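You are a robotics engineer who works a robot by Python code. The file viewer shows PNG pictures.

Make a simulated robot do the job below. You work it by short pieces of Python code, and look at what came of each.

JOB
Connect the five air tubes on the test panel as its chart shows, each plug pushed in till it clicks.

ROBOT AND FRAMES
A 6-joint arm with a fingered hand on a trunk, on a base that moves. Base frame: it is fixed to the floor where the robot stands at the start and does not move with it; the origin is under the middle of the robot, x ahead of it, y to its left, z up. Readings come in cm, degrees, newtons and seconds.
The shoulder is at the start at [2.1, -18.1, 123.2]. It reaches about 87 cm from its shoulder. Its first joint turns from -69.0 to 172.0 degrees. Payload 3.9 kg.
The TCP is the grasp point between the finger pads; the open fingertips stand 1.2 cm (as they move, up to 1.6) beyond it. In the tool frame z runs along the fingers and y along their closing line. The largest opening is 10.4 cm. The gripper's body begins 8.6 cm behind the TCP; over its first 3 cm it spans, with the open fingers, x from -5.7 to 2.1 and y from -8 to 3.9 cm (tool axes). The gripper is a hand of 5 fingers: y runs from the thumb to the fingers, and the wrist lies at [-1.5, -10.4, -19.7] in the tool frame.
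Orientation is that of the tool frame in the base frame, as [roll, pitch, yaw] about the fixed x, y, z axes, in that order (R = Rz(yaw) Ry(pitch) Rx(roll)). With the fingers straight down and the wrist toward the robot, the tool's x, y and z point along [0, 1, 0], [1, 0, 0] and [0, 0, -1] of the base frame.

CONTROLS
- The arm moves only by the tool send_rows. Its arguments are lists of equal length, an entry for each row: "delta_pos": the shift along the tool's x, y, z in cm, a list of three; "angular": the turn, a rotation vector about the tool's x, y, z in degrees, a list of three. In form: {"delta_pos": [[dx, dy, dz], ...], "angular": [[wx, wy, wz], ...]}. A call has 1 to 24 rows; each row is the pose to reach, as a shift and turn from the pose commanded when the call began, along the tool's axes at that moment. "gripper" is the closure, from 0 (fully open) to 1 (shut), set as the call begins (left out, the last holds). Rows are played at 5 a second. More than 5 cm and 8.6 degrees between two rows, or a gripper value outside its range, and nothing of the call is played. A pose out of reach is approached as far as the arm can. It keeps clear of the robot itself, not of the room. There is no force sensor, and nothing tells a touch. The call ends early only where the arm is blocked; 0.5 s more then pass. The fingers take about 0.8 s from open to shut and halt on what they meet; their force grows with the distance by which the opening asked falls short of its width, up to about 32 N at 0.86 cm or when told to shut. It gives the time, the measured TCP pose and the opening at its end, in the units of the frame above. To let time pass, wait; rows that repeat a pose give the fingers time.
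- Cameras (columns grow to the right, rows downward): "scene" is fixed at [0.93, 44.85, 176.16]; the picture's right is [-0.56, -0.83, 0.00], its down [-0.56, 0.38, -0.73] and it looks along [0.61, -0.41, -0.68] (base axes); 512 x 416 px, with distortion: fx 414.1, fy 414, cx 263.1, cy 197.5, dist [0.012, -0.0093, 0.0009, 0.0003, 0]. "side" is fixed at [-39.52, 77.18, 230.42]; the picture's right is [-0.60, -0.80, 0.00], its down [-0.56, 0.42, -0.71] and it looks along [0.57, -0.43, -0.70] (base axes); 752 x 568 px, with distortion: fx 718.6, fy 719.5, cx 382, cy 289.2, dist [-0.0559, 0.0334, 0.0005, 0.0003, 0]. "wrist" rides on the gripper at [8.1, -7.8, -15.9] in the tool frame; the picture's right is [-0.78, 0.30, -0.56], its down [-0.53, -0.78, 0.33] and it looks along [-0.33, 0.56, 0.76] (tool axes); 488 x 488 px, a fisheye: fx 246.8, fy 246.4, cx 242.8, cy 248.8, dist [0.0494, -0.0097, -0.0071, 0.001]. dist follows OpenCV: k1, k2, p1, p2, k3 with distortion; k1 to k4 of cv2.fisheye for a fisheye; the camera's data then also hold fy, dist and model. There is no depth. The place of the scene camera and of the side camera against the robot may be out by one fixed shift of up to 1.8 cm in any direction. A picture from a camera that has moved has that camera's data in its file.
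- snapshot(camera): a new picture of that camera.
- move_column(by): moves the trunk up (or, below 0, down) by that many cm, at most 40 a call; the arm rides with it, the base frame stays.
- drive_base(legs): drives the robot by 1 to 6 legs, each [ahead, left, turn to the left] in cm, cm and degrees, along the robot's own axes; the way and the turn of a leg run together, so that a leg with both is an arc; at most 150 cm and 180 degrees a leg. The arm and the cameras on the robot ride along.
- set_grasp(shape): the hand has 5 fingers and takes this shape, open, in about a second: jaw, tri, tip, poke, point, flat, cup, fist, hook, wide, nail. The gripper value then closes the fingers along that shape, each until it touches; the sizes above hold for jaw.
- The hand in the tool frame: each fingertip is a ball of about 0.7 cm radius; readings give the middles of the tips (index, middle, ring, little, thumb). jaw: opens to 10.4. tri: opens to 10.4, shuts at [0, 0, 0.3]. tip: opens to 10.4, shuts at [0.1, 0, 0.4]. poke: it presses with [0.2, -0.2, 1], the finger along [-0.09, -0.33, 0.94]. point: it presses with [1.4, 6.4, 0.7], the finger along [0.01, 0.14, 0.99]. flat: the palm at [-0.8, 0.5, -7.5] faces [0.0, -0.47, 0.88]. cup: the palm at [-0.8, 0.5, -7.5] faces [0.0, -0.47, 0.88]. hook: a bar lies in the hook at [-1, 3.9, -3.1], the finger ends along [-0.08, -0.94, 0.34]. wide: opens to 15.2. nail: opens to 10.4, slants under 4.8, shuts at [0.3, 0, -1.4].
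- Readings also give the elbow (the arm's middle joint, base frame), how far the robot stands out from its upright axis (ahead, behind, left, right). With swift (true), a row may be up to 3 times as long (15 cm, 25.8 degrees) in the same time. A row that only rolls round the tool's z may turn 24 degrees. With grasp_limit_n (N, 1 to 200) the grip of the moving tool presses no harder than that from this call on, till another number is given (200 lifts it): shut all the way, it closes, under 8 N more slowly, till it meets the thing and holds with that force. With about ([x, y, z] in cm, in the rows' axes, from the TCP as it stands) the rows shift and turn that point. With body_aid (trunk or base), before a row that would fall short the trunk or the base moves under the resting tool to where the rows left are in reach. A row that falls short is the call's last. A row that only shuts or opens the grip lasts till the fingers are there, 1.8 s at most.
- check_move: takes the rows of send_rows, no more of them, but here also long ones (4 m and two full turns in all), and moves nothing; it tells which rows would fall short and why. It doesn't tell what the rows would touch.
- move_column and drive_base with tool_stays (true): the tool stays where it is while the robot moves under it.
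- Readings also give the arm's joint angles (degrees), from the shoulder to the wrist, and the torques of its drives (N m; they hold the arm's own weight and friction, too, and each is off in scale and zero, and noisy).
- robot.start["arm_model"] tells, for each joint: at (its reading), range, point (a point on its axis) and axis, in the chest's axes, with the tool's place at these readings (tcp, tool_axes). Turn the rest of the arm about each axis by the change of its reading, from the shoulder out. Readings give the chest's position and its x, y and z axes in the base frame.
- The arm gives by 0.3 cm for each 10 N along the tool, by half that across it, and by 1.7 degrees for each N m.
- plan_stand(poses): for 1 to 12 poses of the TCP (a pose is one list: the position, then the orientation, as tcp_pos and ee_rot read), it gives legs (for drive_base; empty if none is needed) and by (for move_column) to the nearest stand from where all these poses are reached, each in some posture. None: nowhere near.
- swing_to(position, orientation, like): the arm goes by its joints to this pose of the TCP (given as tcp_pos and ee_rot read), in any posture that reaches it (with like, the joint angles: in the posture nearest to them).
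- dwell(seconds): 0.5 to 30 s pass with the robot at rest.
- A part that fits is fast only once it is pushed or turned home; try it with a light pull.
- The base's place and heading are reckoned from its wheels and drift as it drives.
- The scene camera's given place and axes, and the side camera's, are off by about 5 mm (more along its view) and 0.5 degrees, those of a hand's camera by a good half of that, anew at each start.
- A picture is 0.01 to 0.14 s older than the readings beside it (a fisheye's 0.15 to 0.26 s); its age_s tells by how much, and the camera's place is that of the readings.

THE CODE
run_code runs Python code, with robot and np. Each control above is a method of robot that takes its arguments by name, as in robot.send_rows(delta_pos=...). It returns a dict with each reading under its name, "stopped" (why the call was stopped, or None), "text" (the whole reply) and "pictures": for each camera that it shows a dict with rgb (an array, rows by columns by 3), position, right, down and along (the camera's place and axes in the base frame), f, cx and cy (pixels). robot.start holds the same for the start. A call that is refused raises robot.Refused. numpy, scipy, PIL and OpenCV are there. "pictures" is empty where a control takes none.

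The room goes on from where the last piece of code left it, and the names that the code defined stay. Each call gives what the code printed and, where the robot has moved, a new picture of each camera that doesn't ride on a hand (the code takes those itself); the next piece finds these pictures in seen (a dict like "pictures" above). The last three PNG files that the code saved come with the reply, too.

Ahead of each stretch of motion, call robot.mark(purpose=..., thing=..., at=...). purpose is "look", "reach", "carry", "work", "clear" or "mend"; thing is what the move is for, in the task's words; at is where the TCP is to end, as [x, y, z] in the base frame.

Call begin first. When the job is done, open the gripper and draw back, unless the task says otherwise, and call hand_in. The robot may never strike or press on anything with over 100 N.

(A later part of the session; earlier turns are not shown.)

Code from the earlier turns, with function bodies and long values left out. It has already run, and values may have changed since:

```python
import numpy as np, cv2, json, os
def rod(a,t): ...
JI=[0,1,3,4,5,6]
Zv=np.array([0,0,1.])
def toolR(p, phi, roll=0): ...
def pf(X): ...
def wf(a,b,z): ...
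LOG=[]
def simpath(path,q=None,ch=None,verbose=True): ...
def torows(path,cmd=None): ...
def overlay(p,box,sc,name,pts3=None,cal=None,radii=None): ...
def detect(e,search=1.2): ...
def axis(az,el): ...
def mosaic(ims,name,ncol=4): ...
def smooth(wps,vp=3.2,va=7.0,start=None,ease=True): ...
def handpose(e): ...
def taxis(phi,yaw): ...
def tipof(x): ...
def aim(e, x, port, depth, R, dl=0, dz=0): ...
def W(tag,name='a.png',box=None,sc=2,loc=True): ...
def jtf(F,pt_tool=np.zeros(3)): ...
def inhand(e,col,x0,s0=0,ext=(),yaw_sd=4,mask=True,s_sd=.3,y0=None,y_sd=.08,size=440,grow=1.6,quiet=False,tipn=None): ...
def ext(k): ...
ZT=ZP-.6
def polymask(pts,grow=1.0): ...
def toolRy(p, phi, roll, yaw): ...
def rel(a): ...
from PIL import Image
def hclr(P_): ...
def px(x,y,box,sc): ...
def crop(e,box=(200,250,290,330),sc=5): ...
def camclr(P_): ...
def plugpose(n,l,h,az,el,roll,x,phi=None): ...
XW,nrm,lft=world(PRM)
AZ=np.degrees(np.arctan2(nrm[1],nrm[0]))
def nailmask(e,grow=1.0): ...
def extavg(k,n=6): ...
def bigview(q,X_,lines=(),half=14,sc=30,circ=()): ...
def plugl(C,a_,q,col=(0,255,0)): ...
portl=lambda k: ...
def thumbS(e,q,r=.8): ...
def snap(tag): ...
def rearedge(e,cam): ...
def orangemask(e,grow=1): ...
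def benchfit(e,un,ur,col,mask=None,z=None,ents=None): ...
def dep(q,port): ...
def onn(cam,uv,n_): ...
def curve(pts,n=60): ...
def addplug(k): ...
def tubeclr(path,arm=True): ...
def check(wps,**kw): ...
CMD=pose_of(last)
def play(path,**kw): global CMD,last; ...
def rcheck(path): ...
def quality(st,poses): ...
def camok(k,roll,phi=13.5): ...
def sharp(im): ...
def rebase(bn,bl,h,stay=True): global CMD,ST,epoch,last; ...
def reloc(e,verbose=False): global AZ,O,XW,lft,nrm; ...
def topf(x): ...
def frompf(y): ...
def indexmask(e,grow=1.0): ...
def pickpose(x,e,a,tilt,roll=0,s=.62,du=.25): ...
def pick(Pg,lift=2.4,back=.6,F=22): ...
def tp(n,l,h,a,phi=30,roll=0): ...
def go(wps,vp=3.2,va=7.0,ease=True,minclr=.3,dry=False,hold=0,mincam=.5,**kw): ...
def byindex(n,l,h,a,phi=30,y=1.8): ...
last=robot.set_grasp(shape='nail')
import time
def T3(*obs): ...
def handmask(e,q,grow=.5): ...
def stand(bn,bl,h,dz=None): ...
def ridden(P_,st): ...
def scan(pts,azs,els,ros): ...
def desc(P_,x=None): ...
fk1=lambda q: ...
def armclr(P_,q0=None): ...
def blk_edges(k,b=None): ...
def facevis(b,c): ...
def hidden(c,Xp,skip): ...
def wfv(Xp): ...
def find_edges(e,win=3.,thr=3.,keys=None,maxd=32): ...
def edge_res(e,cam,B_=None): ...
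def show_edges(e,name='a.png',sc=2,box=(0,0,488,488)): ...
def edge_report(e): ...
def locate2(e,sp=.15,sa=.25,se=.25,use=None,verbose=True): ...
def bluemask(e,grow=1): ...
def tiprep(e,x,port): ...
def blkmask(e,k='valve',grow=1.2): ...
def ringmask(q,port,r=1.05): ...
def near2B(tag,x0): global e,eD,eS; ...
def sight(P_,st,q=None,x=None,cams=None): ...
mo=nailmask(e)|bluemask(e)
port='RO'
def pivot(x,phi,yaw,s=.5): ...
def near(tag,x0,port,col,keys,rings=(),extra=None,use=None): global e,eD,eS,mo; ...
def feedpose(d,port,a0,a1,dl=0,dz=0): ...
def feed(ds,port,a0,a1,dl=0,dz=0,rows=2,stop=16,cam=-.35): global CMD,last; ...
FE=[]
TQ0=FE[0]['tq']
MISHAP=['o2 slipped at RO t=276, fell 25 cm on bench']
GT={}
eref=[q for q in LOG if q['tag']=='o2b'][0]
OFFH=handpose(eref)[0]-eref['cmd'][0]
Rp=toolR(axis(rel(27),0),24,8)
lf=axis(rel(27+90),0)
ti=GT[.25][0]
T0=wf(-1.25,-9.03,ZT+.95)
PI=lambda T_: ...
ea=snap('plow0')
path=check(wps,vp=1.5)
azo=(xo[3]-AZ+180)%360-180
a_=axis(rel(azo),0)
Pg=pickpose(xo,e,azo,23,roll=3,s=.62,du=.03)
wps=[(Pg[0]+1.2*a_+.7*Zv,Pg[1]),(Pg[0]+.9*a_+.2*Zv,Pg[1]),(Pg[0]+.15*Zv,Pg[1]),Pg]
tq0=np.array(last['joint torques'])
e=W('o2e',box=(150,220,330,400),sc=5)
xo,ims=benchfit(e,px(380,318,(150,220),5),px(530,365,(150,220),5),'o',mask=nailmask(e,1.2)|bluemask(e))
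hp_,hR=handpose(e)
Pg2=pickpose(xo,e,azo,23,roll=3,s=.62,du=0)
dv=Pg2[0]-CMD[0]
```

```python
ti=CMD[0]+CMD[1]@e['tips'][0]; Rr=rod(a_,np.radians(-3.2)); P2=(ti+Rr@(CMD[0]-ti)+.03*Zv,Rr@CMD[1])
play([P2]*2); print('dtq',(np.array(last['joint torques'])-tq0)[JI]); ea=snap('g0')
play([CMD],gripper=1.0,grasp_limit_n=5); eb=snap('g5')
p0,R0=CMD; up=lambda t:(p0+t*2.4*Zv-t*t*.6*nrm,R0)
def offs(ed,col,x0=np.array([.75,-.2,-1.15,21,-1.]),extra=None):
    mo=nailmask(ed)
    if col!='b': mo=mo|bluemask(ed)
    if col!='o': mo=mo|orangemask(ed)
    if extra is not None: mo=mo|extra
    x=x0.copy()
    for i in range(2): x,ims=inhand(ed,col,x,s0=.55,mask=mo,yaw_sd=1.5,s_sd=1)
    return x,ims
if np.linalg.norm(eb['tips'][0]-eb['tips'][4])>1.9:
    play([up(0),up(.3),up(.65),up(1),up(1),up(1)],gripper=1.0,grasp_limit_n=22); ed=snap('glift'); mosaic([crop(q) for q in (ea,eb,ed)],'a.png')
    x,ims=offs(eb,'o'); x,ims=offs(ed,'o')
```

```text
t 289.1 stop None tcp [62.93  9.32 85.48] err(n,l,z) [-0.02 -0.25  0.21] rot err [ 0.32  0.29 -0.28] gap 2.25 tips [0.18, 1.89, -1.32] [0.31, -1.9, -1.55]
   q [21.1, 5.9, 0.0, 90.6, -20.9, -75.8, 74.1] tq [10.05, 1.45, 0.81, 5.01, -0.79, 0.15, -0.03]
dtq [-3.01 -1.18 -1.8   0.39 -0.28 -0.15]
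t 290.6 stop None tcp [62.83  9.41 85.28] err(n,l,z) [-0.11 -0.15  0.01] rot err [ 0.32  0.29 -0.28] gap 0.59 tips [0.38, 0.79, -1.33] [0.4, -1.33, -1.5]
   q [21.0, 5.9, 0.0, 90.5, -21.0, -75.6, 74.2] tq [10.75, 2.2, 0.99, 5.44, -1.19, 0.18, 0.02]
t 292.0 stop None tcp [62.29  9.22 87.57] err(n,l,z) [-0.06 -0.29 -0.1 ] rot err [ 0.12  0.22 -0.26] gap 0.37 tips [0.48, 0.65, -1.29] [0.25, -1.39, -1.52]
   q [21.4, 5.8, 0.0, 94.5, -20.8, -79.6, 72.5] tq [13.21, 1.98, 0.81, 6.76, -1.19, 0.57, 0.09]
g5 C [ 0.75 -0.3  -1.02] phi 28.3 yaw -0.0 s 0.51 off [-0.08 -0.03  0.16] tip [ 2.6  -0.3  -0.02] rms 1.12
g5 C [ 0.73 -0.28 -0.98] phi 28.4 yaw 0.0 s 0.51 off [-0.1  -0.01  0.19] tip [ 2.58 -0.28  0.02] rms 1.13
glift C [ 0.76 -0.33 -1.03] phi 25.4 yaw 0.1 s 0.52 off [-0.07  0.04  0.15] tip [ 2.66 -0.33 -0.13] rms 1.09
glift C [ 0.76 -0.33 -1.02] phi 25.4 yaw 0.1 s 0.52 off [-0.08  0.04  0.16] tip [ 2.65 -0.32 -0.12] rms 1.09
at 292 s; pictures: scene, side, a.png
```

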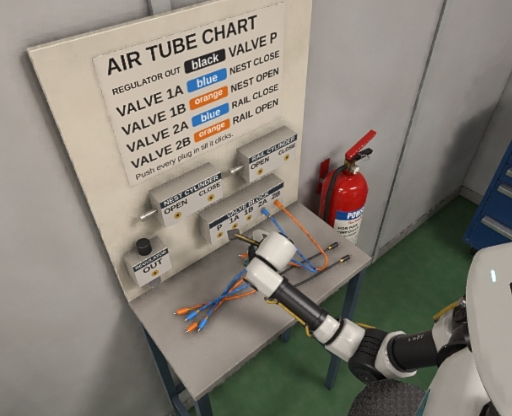

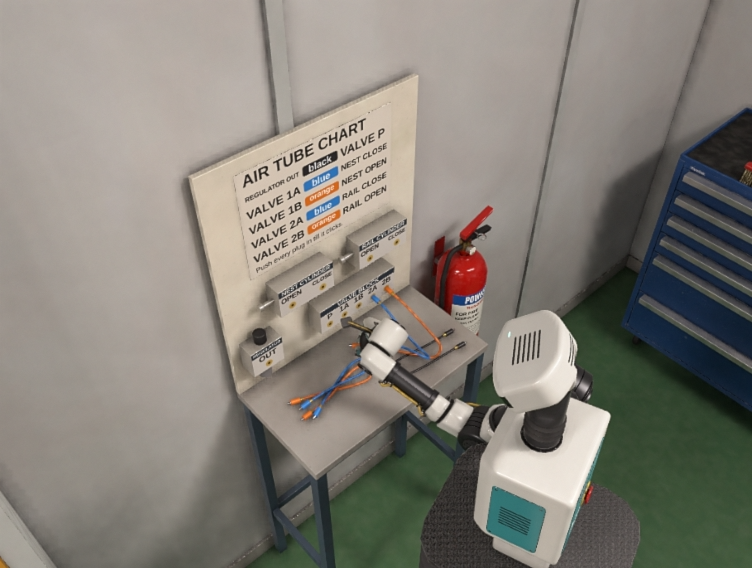

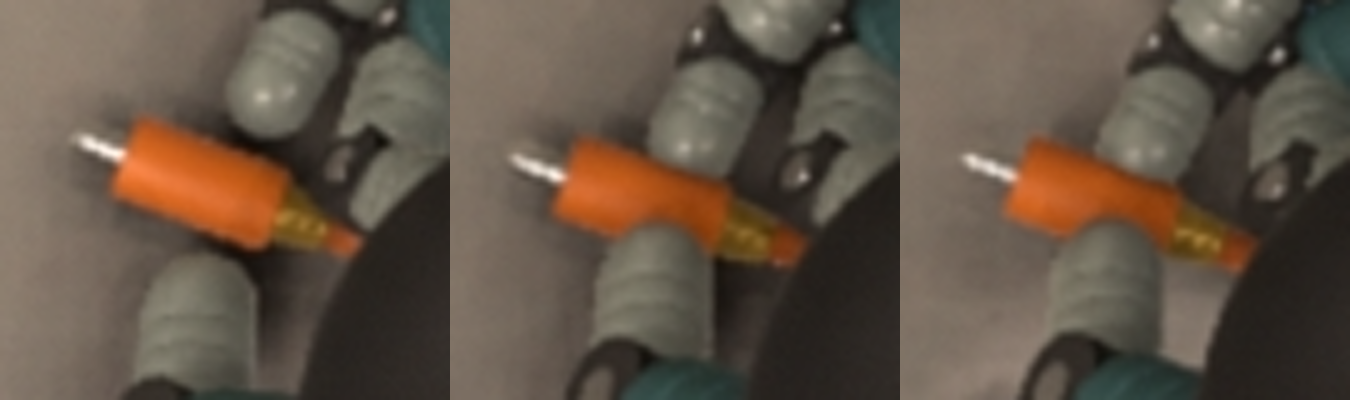

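```python
e=ed; detect(e); find_edges(e,2.5,keys=['valve']); locate2(e,se=.35,sp=.25); eS=extavg('S',8); eD=extavg('D',8); hp_,hR=handpose(e)
mosaic([bigview(q,hp_+hR@x[:3],plugl(hp_+hR@x[:3],hR@taxis(*x[3:5]),q),half=12,sc=20) for q in (eS,eD)],'a.png')
for tg in ('glift','o1hang','2Bpre','ROpre'):
    for q in [q for q in LOG if q['tag']==tg][-3:]: print(q['i'],tg,end='; ')
mosaic([crop(LOG[i],(215,260,275,315),7) for i in [q['i'] for q in LOG if q['tag'] in('glift','o1hang','ROpre')][-6:]],'b.png',3)
```

```text
locate2 ['P', '1A', '1B'] corr [-0.    0.17  0.1  -0.06  0.27  0.08] hand-cmd(n,l,z) [-0.13 -0.13 -0.02] [ 0.06  0.49 -0.18]
115 glift; 145 glift; 160 glift; 120 o1hang; 121 2Bpre; 146 ROpre;
at 292 s; pictures: a.png, b.png
```

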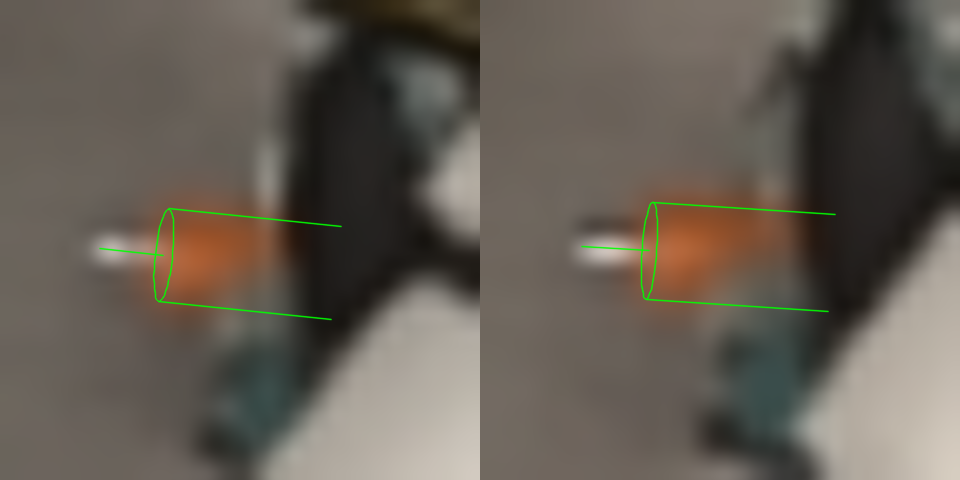

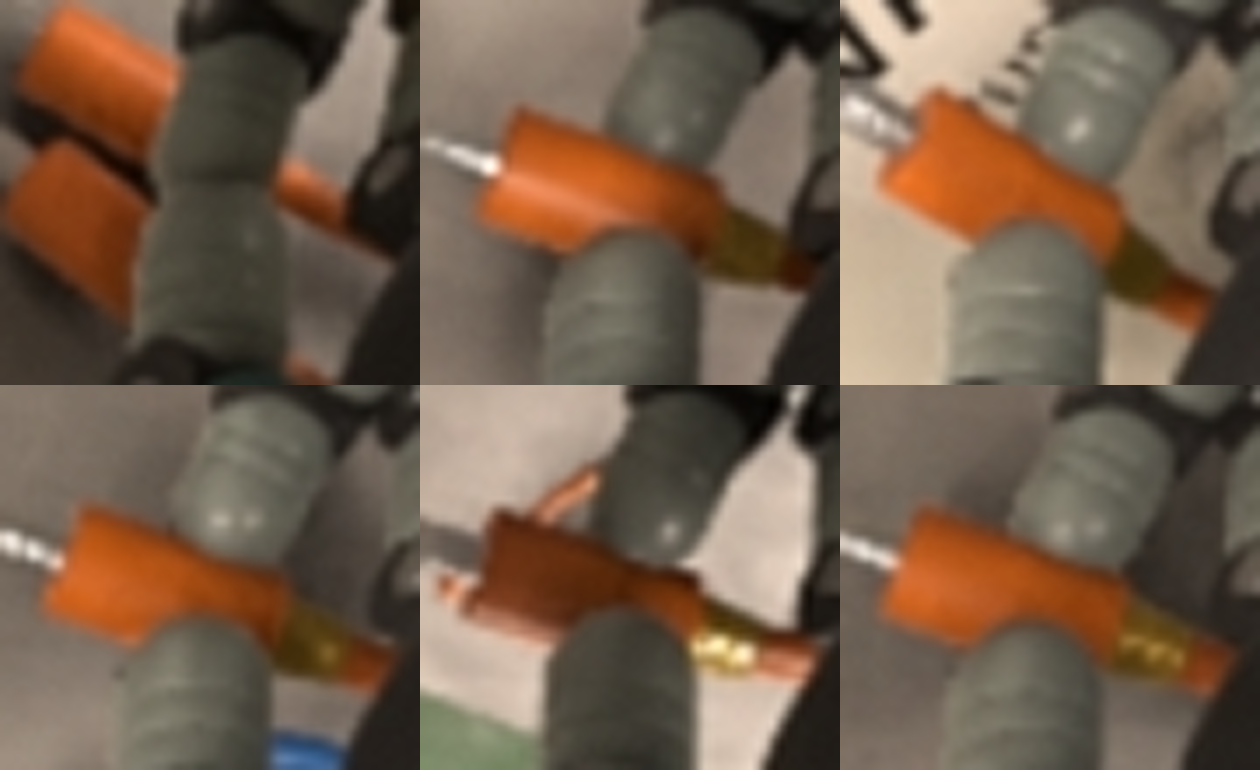

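```python
xh=np.array([.72,-.28,-1.0,18,-4.]); eRO=[q for q in LOG if q['tag']=='ROnear'][0]
Pend=aim(eRO,xh,'RO',-1.7,toolRy(nrm,18,76,-4))
wps=[plugpose(-8,-3.5,9,36,12,10,xh),plugpose(-8.5,-5.5,17,24,22,36,xh),plugpose(-6.5,-10,23,10,14,60,xh),Pend]
path=check(wps,vp=2.8,va=7); rows,q=simpath(path); assert rows[:,9].min()>2.5
robot.mark(purpose='carry',thing='orange tube plug to RAIL OPEN',at=[float(v) for v in Pend[0]])
go(wps,vp=2.8,va=7,hold=3); e1_=eRO
x=near('ROpre2',xh,'RO','o',['rail','valve']); overlay(e,(0,0,488,488),2,'b.png')
```

```text
q_end [  41.   55.   92.   85. -101.  141.] err 0.00 armclr 7.9 handclr 2.9 smin 5.0 maxstep 13 margin 10
rows 16 cam ('panel', np.float64(3.37))
cam ('panel', np.float64(3.37)) tubes {'b1up': (1.6, 1, 8), 'b1lo': (0.5, 0, 19), 'o1up': (6.9, 0, 8)}
q_end [  41.   55.   92.   85. -101.  141.] err 0.00 armclr 7.9 handclr 2.9 smin 5.0 maxstep 13 margin 10
q_end [  41.   55.   92.   85. -101.  141.] err 0.00 armclr 7.9 handclr 2.9 smin 5.0 maxstep 13 margin 10
rows 19 cam ('panel', np.float64(3.37))
t 295.9 stop None tcp [ 63.28   2.31 111.24] err(n,l,z) [ 0.04 -0.13  0.12] rot err [-0.09  0.    0.06] gap 0.35 tips [0.48, 0.65, -1.29] [0.19, -1.29, -1.52]
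   q [40.9, 55.1, 0.0, 92.3, 85.5, -101.4, 142.1] tq [12.0, 11.0, 0.71, 4.21, -0.25, 0.49, 0.05]
locate2 [] corr [-0.01  0.04 -0.15  0.11  0.11  0.32] hand-cmd(n,l,z) [-0.08 -0.08  0.01] [0.01 0.11 0.39]
ROpre2 {'railFR': (12, 0.25), 'railRB': (7, -0.03), 'railRT': (1, -0.04), 'railFL': (9, 0.03), 'railFB': (29, 0.16), 'railFT': (30, -0.18), 'valveFR': (1, -0.98), 'valveFB': (10, -0.66)}
ROpre2 C [ 0.7  -0.3  -0.95] phi 13.8 yaw -6.7 s 0.45 off [-0.08  0.07  0.34] tip [ 2.72 -0.55 -0.46] rms 1.30
ROpre2 C [ 0.7  -0.3  -0.95] phi 13.8 yaw -6.7 s 0.45 off [-0.08  0.07  0.34] tip [ 2.72 -0.55 -0.46] rms 1.30
tip-port [-1.65 -0.08  0.39] dir left -3.0 up 3.6 deg
at 296 s; pictures: scene, side, a.png, b.png
```

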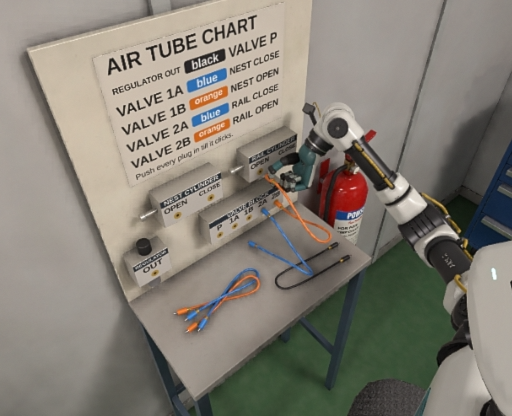

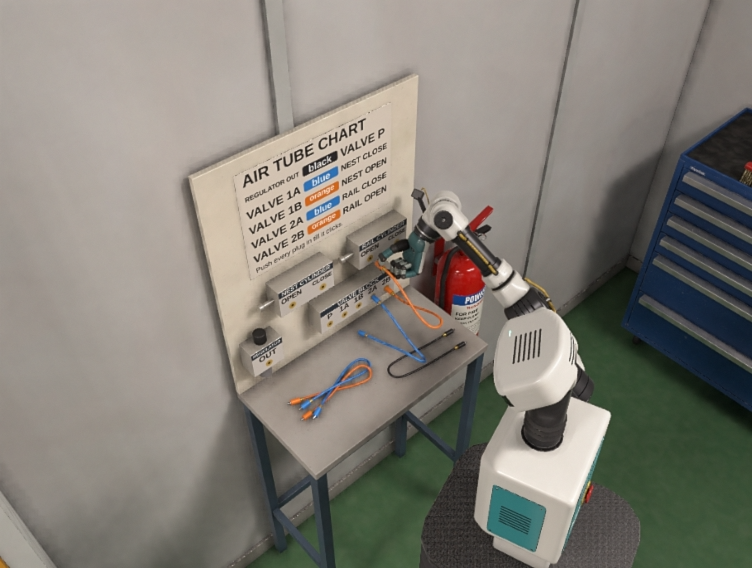

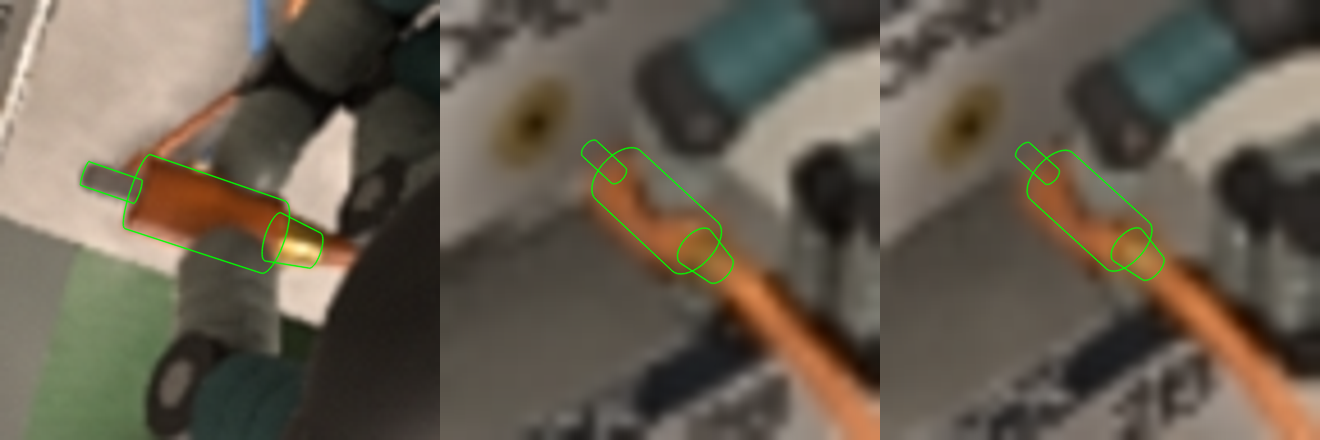

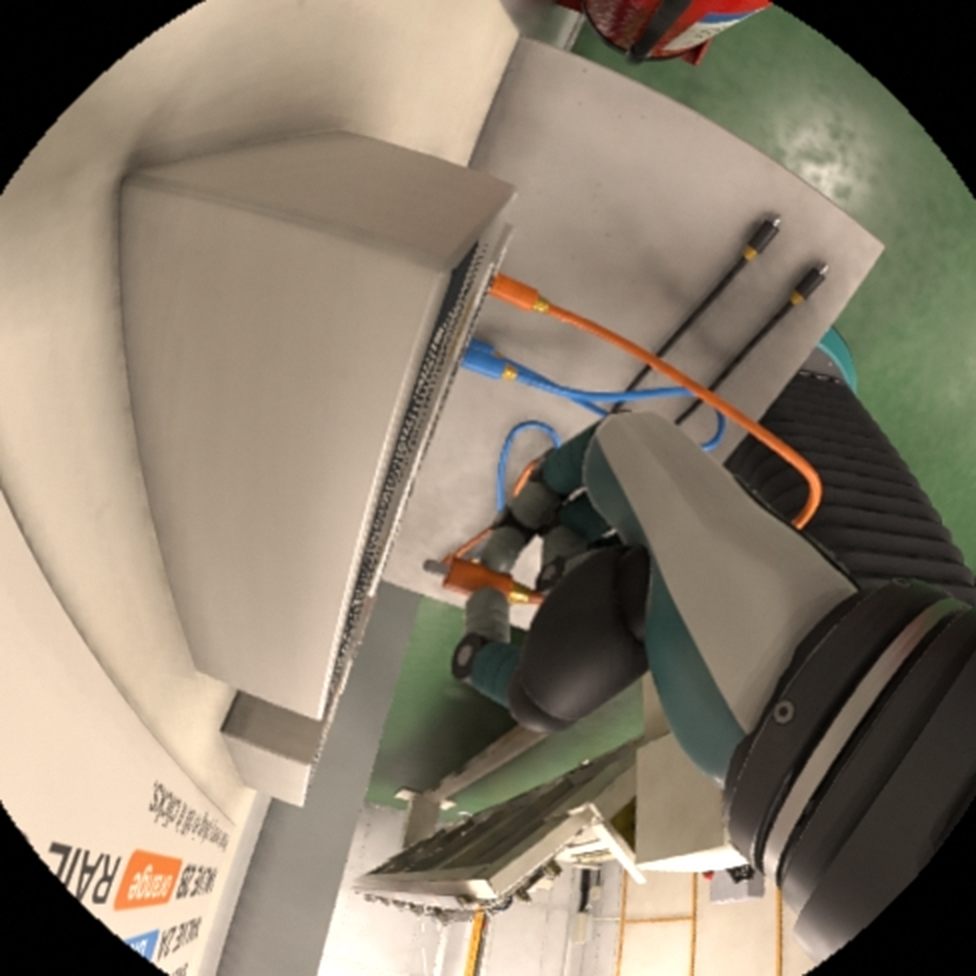

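```python
def feed(ds,port,a0,a1,dl=0,dz=0,rows=2,stop=16,cam=-.45):
    global last,CMD
    for d in ds:
        P_=feedpose(d,port,a0,a1,dl,dz); assert camclr(P_)[1]>cam,camclr(P_)
        last=robot.send_rows(**torows([P_]*rows)); CMD=(P_[0].copy(),P_[1].copy()); q=snap(f'{port}_{d}'); FE.append(q)
        J=jtf(-nrm); dt=(q['tq']-TQ0)[JI]; k=np.argmax(np.abs(J[3:]))+3; F_=-dt[k]/J[k]; gap=q['tips'][0][1]-q['tips'][4][1]
        print('d %.2f'%d,'hand',dep(q,port).round(2),'dtq',dt.round(2),'F %.1f'%F_,'tips',q['tips'][0],q['tips'][4],last['stopped'])
        if last['stopped'] or F_>stop or 'out of reach' in last['text'] or gap<1.6: return False
    return True
xh=xh0=x.copy(); e1_=e; ROLL=76; a0,a1=(15,-5.5),(17.3,-3.8)
go([feedpose(-.35,port,a0,a1)],vp=1.2,va=4,ease=False,hold=3,mincam=.2)
x=near('ROnear2',xh,'RO','o',['rail']); hp_,hR=handpose(e); err=pf(hp_+hR@tipof(x))-pf(XW[port])
Image.open('a.png').save('b.png')
if np.abs(err[1:]).max()<.3:
    xh=xh0=x.copy(); e1_=e; FE=[]; TQ0=e['tq']
    robot.mark(purpose='work',thing='orange tube plug into RAIL OPEN',at=[float(v) for v in feedpose(1,port,a0,a1)[0]])
    ok=feed([-.1,.25,.55],port,a0,a1,stop=8.5)
    eS=extavg('S',6); mosaic([cv2.resize(bigview(eS,XW[port]-1.5*nrm,portl(port),half=14,sc=22),(616,616))],'a.png')
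```

```text
q_end [  48.   49.   83.   80. -109.  137.] err 0.00 armclr 6.7 handclr 1.3 smin 5.8 maxstep 5 margin 6
rows 5 cam ('panel', np.float64(0.91))
t 299.6 stop None tcp [ 64.43   2.24 110.83] err(n,l,z) [-0.06 -0.29  0.  ] rot err [-0.09 -0.05 -0.07] gap 0.25 tips [0.3, 0.82, -1.21] [0.37, -1.22, -1.62]
   q [47.5, 49.7, 0.0, 84.4, 81.0, -108.4, 137.3] tq [14.22, 9.1, 0.96, 4.33, -0.15, 0.41, 0.13]
locate2 [] corr [ 0.01  0.05 -0.22  0.29 -0.09  0.2 ] hand-cmd(n,l,z) [-0.07 -0.2  -0.15] [ 0.19 -0.14  0.13]
ROnear2 {'railFR': (8, 0.15), 'railRT': (6, 0.14), 'railLT': (8, 0.03), 'railFT': (19, -0.12)}
ROnear2 C [ 0.64 -0.31 -0.71] phi 15.9 yaw -3.4 s 0.49 off [-0.17 -0.08  0.57] tip [ 2.65 -0.43 -0.14] rms 1.63
ROnear2 C [ 0.62 -0.32 -0.7 ] phi 16.1 yaw -3.7 s 0.48 off [-0.17 -0.09  0.59] tip [ 2.63 -0.45 -0.12] rms 1.63
tip-port [-0.37  0.19 -0.33] dir left 0.7 up -1.7 deg
at 300 s; pictures: scene, side, a.png, b.png
```

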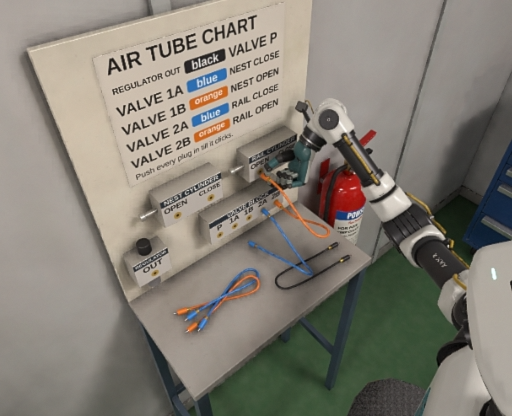

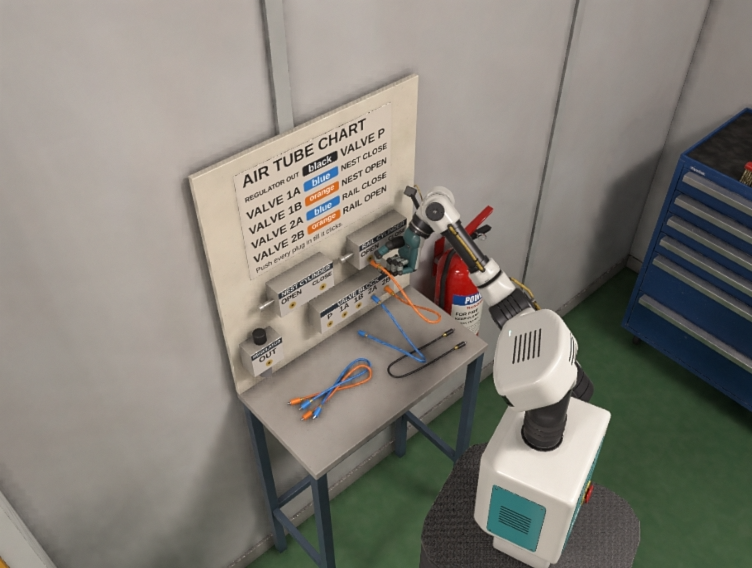

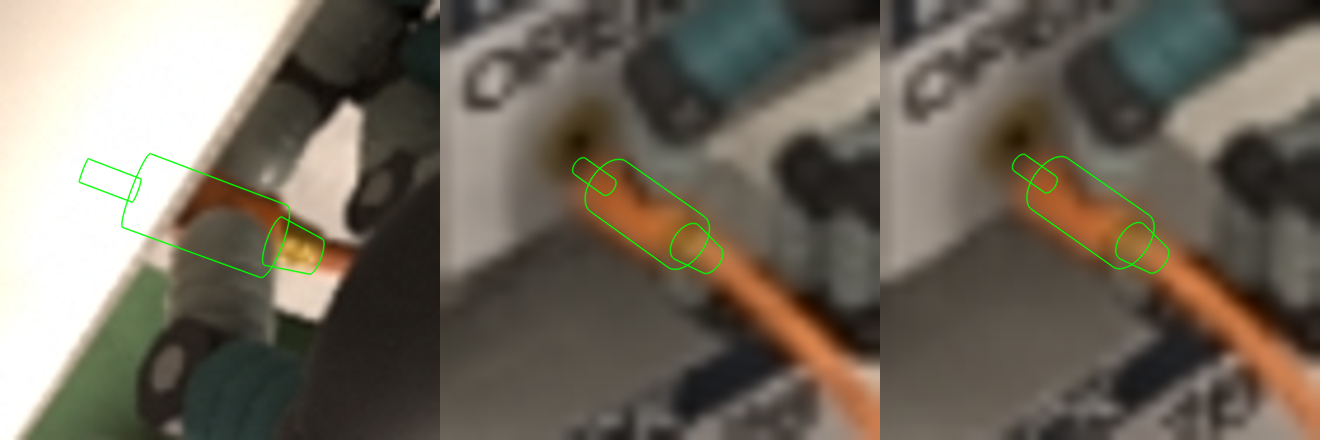

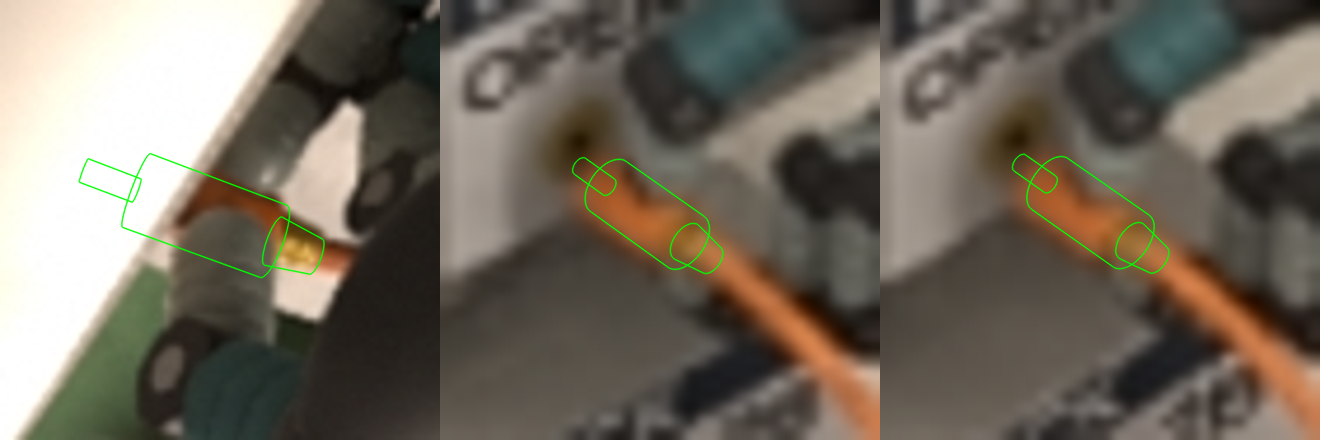

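```python
xd=np.array([.63,-.3,-.7,15,-2.])
Pd=plugpose(-3.4,-4.6,.75,38,0,0,xd); Pd=(Pd[0]-OFFH,Pd[1])
wps=[plugpose(-5.5,-11.5,23.5,8,10,64,xd),plugpose(-6.5,-6.5,16,24,20,36,xd),plugpose(-5.5,-4.8,7,36,10,8,xd),(Pd[0]+1.5*Zv,Pd[1]),Pd]
path=smooth(wps,3.6,8.2); rows,q=simpath(path); print(len(path),min((camclr(p_) for p_ in path),key=lambda c:c[1]),tubeclr(path)); assert rows[:,9].min()>2.5 and rows[:,6].max()<.3 and rows[:,8].min()>0
robot.mark(purpose='mend',thing='orange plug slipping in the pinch',at=[float(v) for v in Pd[0]])
play(path+[path[-1]]*2,gripper=1.0,grasp_limit_n=7)
e=W('o2down',box=(150,220,330,400),sc=5)
```

```text
q_end [ 28.   3.  83. -28. -83.  74.] err 0.00 armclr 6.8 handclr 0.8 smin 5.5 maxstep 14 margin 7
14 ('panel', np.float64(1.31)) {'b1up': (0.9, 9, 19), 'b1lo': (-0.4, 13, 19), 'o1up': (5.8, 8, 19)}
t 303.3 stop None tcp [63.13  9.58 86.3 ] err(n,l,z) [ 0.08 -0.26  0.27] rot err [ 0.34 -0.23  0.18] gap 0.0 tips [0.51, 0.15, -1.47] [0.3, -0.79, -1.49]
   q [27.5, 3.1, 0.0, 84.2, -27.6, -83.8, 73.3] tq [12.75, 0.32, 0.64, 4.96, -0.57, 0.06, 0.08]
locate ['P', '1A', '1B'] res px 0.01 corr [-0.04  0.07 -0.05 -0.06  0.02  0.02] hand-cmd(n,l,z) [ 0.04 -0.2   0.22] [ 0.28 -0.22  0.2 ]
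at 303 s; pictures: scene, side, a.png
```

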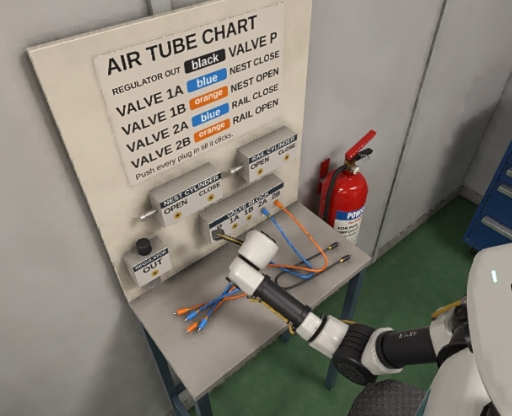

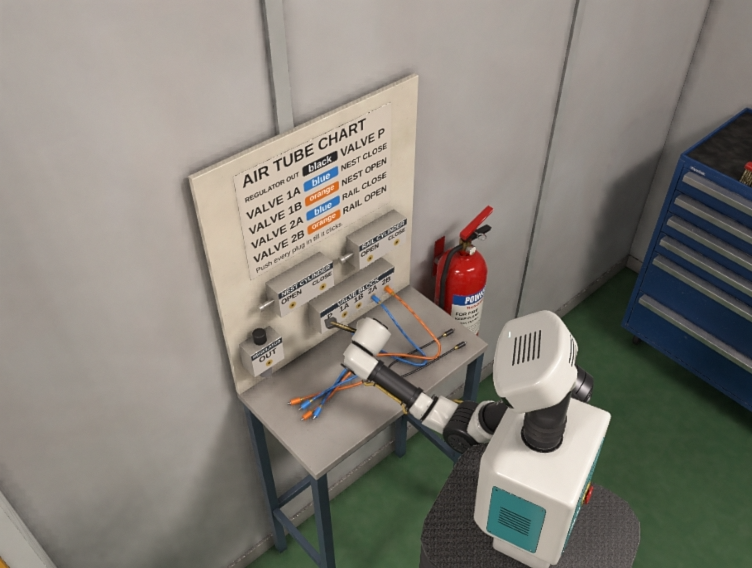

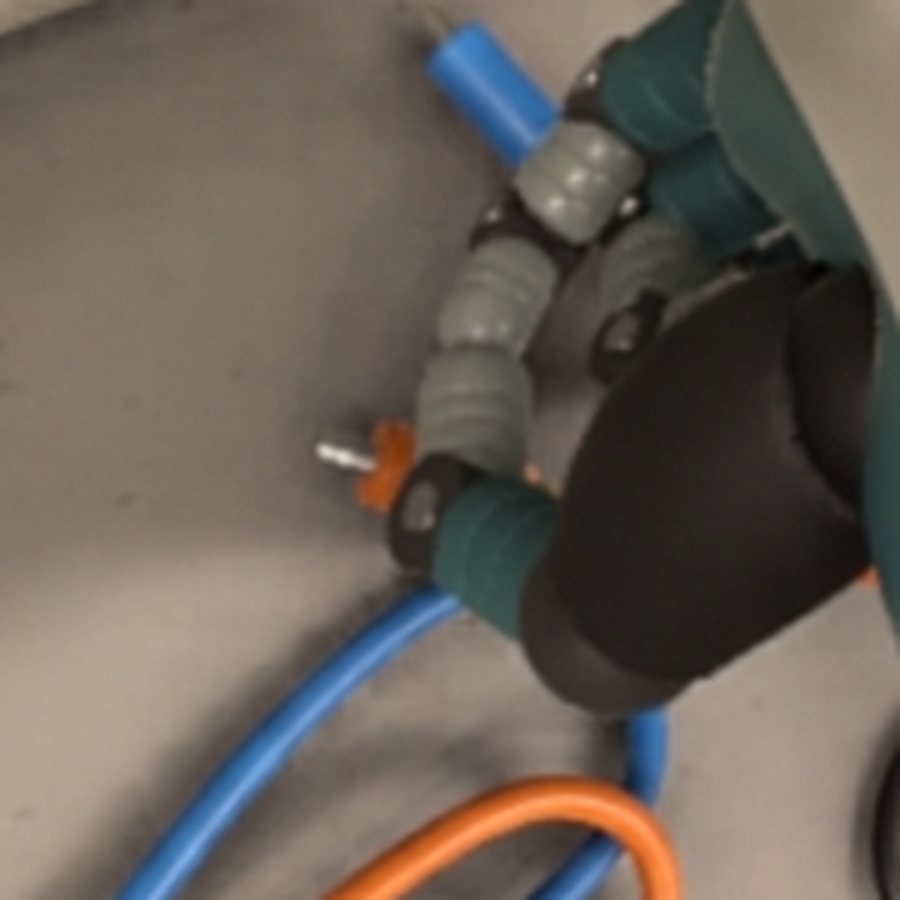

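```python
MISHAP.append('o2 slipped again on the way down t=302')
import io,contextlib
ims=[]; 
for i in [43,44,45,46,47,48,49,50,51,52,55,58,60,63,66,70,72,81,82,85,86,87,88,89,91,114,115,116,117,119,120,121,122,123,125,144,145,146,147,159,160,161]:
    q=LOG[i]; t=q['tips']; D=t[0][1]-t[4][1]
    if not 1.7<D<2.6: print(i,q['tag'],'open',round(D,2)); continue
    col='b' if i<101 else 'o'
    im=crop(q,(212,258,276,314),4).copy(); cv2.putText(im,f"{i} {q['tag']}",(2,12),0,.45,(255,255,0),1); ims.append(im)
    try:
        with contextlib.redirect_stdout(io.StringIO()): x_,_=offs(q,col,np.array([.8,-.2,-1.05,14,-2.]))
    except Exception as ex: print(i,ex); continue
    tm=(t[0]+t[4])/2; a=taxis(*x_[3:5]); s_=(x_[:3]-tm)@a; o_=x_[:3]-s_*a-tm
    print(i,q['tag'],'D %.2f'%D,'dx %.2f dz %.2f'%(t[0][0]-t[4][0],t[0][2]-t[4][2]),'off %.2f'%(o_@np.cross(a,[0,1,0])),'s %.2f phi %.0f'%(s_,x_[3]),'gripz %.2f'%(x_[:3]-s_*a)[2])
mosaic(ims,'a.png',6)
```

```text
43 nail5 D 2.37 dx 0.07 dz 0.11 off 0.14 s 0.44 phi 19 gripz -1.36
44 nail5b D 2.37 dx 0.07 dz 0.11 off 0.17 s 0.44 phi 18 gripz -1.32
45 nail12 D 2.21 dx -0.01 dz 0.24 off 0.12 s 0.51 phi 19 gripz -1.31
46 nail22 D 2.08 dx 0.16 dz 0.16 off 0.00 s 0.48 phi 20 gripz -1.38
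47 nail22b D 2.08 dx 0.16 dz 0.16 off 0.02 s 0.47 phi 18 gripz -1.36
48 pre2A_n D 2.17 dx 0.22 dz 0.30 off 0.22 s 0.44 phi 19 gripz -1.25
49 near2A_n D 2.17 dx 0.22 dz 0.30 off 0.25 s 0.46 phi 23 gripz -1.23
50 in D 2.17 dx 0.22 dz 0.30 off 0.13 s 0.49 phi 19 gripz -1.34
51 in D 2.17 dx 0.22 dz 0.30 off 0.22 s 0.47 phi 20 gripz -1.25
52 in D 2.20 dx 0.07 dz 0.33 off 0.50 s 0.39 phi 14 gripz -0.95
55 in D 2.15 dx 0.29 dz 0.34 off 0.71 s 0.08 phi 8 gripz -0.73
58 out D 2.01 dx 0.31 dz 0.25 off 0.62 s -0.02 phi 2 gripz -0.85
60 out D 2.08 dx 0.04 dz 0.32 off 0.49 s 0.11 phi -3 gripz -0.91
63 in2 D 2.09 dx 0.24 dz 0.34 off 0.68 s 0.03 phi 10 gripz -0.74
66 in2 D 2.02 dx 0.85 dz 0.42 off 0.15 s 0.97 phi 71 gripz -1.49
70 out2 D 1.96 dx 0.55 dz 0.34 off 0.32 s 0.17 phi 18 gripz -1.20
72 out3 D 1.96 dx 0.55 dz 0.34 off 0.50 s 0.09 phi 19 gripz -1.02
81 back D 2.10 dx 0.04 dz 0.19 off 0.51 s -0.16 phi 10 gripz -0.89
82 lay D 1.93 dx 0.69 dz 0.54 off 0.33 s 0.22 phi 12 gripz -1.14
85 g5 D 2.37 dx 0.15 dz 0.10 off 0.19 s 0.73 phi 16 gripz -1.28
86 g22 D 2.22 dx 0.04 dz 0.23 off 0.06 s 0.63 phi 17 gripz -1.37
87 glift D 2.22 dx 0.04 dz 0.23 off 0.19 s 0.60 phi 17 gripz -1.24
88 pre2A_2 D 2.02 dx 0.13 dz 0.26 off 0.26 s 0.65 phi 14 gripz -1.20
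89 near2 D 1.96 dx -0.07 dz 0.21 off 0.42 s 0.52 phi 11 gripz -1.01
91 in4 D 1.96 dx -0.07 dz 0.21 off 0.55 s 0.43 phi -4 gripz -0.87
114 g5 D 2.40 dx 0.15 dz 0.24 off 0.17 s 0.49 phi 22 gripz -1.37
115 glift D 2.09 dx 0.21 dz 0.20 off 0.22 s 0.51 phi 25 gripz -1.30
116 o1up D 2.07 dx 0.00 dz 0.21 off 0.19 s 0.52 phi 10 gripz -1.32
117 o1up2 D 2.00 dx 0.22 dz 0.16 off 0.20 s 0.52 phi 13 gripz -1.22
119 o1rode2 D 2.00 dx 0.22 dz 0.16 off 0.12 s 0.57 phi 12 gripz -1.30
120 o1hang D 1.99 dx -0.01 dz 0.06 off 0.26 s 0.52 phi 9 gripz -1.15
121 2Bpre D 1.99 dx -0.01 dz 0.06 off 0.19 s 0.55 phi 6 gripz -1.22
122 2Bnear D 1.99 dx 0.15 dz 0.09 off 0.27 s 0.53 phi 12 gripz -1.16
123 2B-.25 D 1.96 dx 0.15 dz 0.17 off 0.27 s 0.50 phi 15 gripz -1.13
125 2Bn3 D 2.07 dx 0.08 dz 0.20 off -0.11 s 0.69 phi 12 gripz -1.50
144 g5 D 2.31 dx 0.17 dz 0.13 off 0.35 s 0.51 phi 29 gripz -1.19
145 glift D 2.26 dx 0.07 dz 0.25 off 0.36 s 0.59 phi 23 gripz -1.11
146 ROpre D 2.23 dx 0.31 dz 0.31 off 0.52 s 0.53 phi 20 gripz -0.89
147 ROnear D 2.15 dx 0.18 dz 0.31 off 0.63 s 0.43 phi 13 gripz -0.82
159 g5 D 2.12 dx -0.02 dz 0.17 off 0.22 s 0.51 phi 28 gripz -1.22
160 glift D 2.04 dx 0.23 dz 0.23 off 0.19 s 0.52 phi 25 gripz -1.23
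161 ROpre2 D 1.94 dx 0.29 dz 0.23 off 0.21 s 0.50 phi 15 gripz -1.21
at 303 s; pictures: a.png
```

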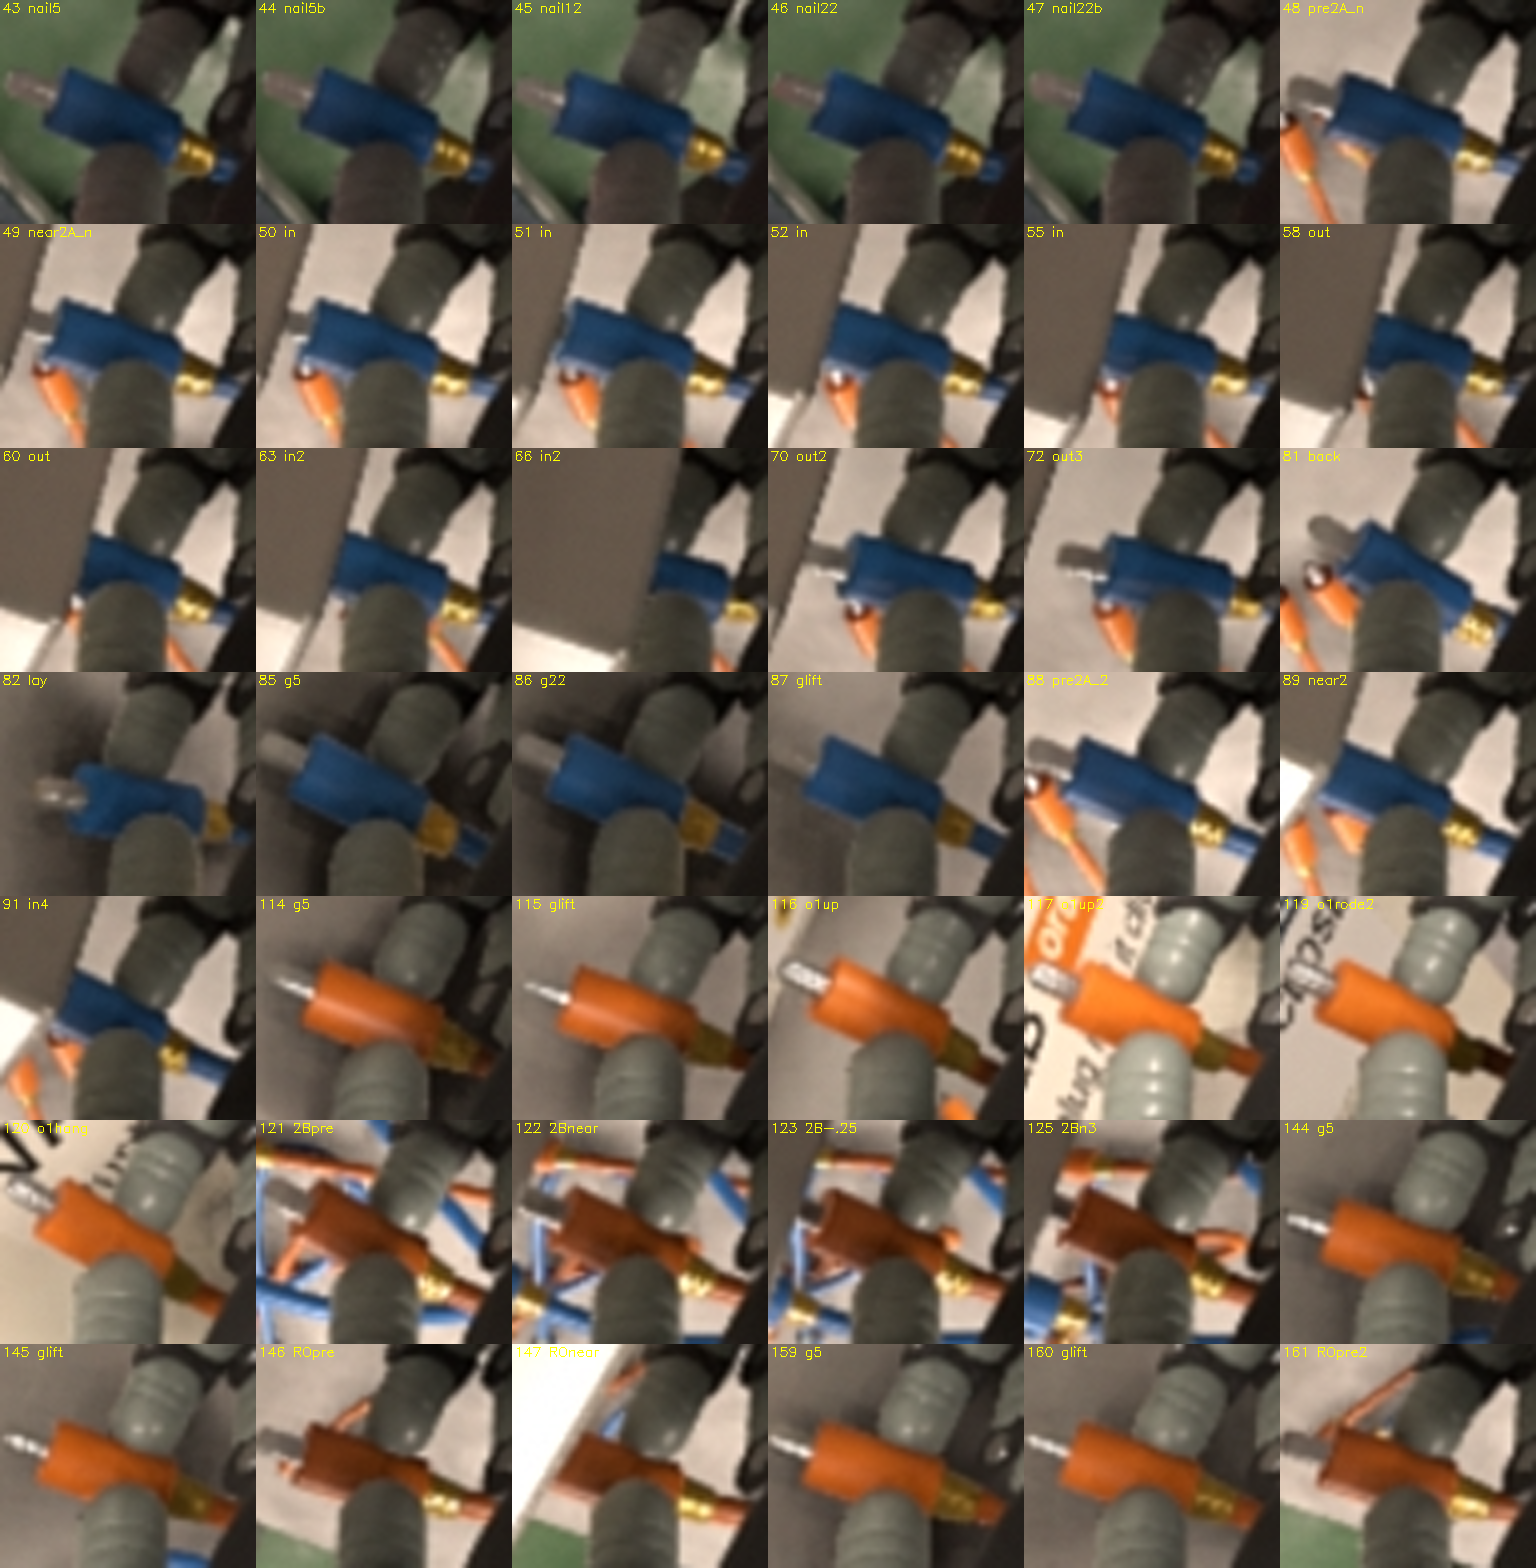

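```python
et=[q for q in LOG if q['tag']=='ROnear2'][0]
t0=time.time(); find_edges(et,2.5,keys=['rail']); t1=time.time(); locate2(et,se=.35,sp=.25); t2=time.time(); inhand(et,'o',xh,s0=.55,mask=mo,ext=[eS,eD],yaw_sd=15,s_sd=1); t3=time.time()
m=nailmask(et)|blkmask(et,'rail')|bluemask(et); thumbS(et,eS); ringmask(eS,'RO'); t4=time.time(); q=ext('S'); t5=time.time(); print(t1-t0,t2-t1,t3-t2,t4-t3,t5-t4)
import os; print(os.cpu_count())
```

```text
locate2 [] corr [-0.02  0.07 -0.39  0.77  0.21  0.07] hand-cmd(n,l,z) [-0.12 -0.06 -0.17] [0.68 0.16 0.  ]
ROnear2 C [ 0.67 -0.34 -0.79] phi 16.3 yaw -3.5 s 0.51 off [-0.15 -0.11  0.48] tip [ 2.69 -0.47 -0.2 ] rms 1.63
0.5048911571502686 0.15871238708496094 11.72050166130066 0.08011794090270996 5.082173824310303
2
at 305 s; pictures: none, as the robot has not moved
```

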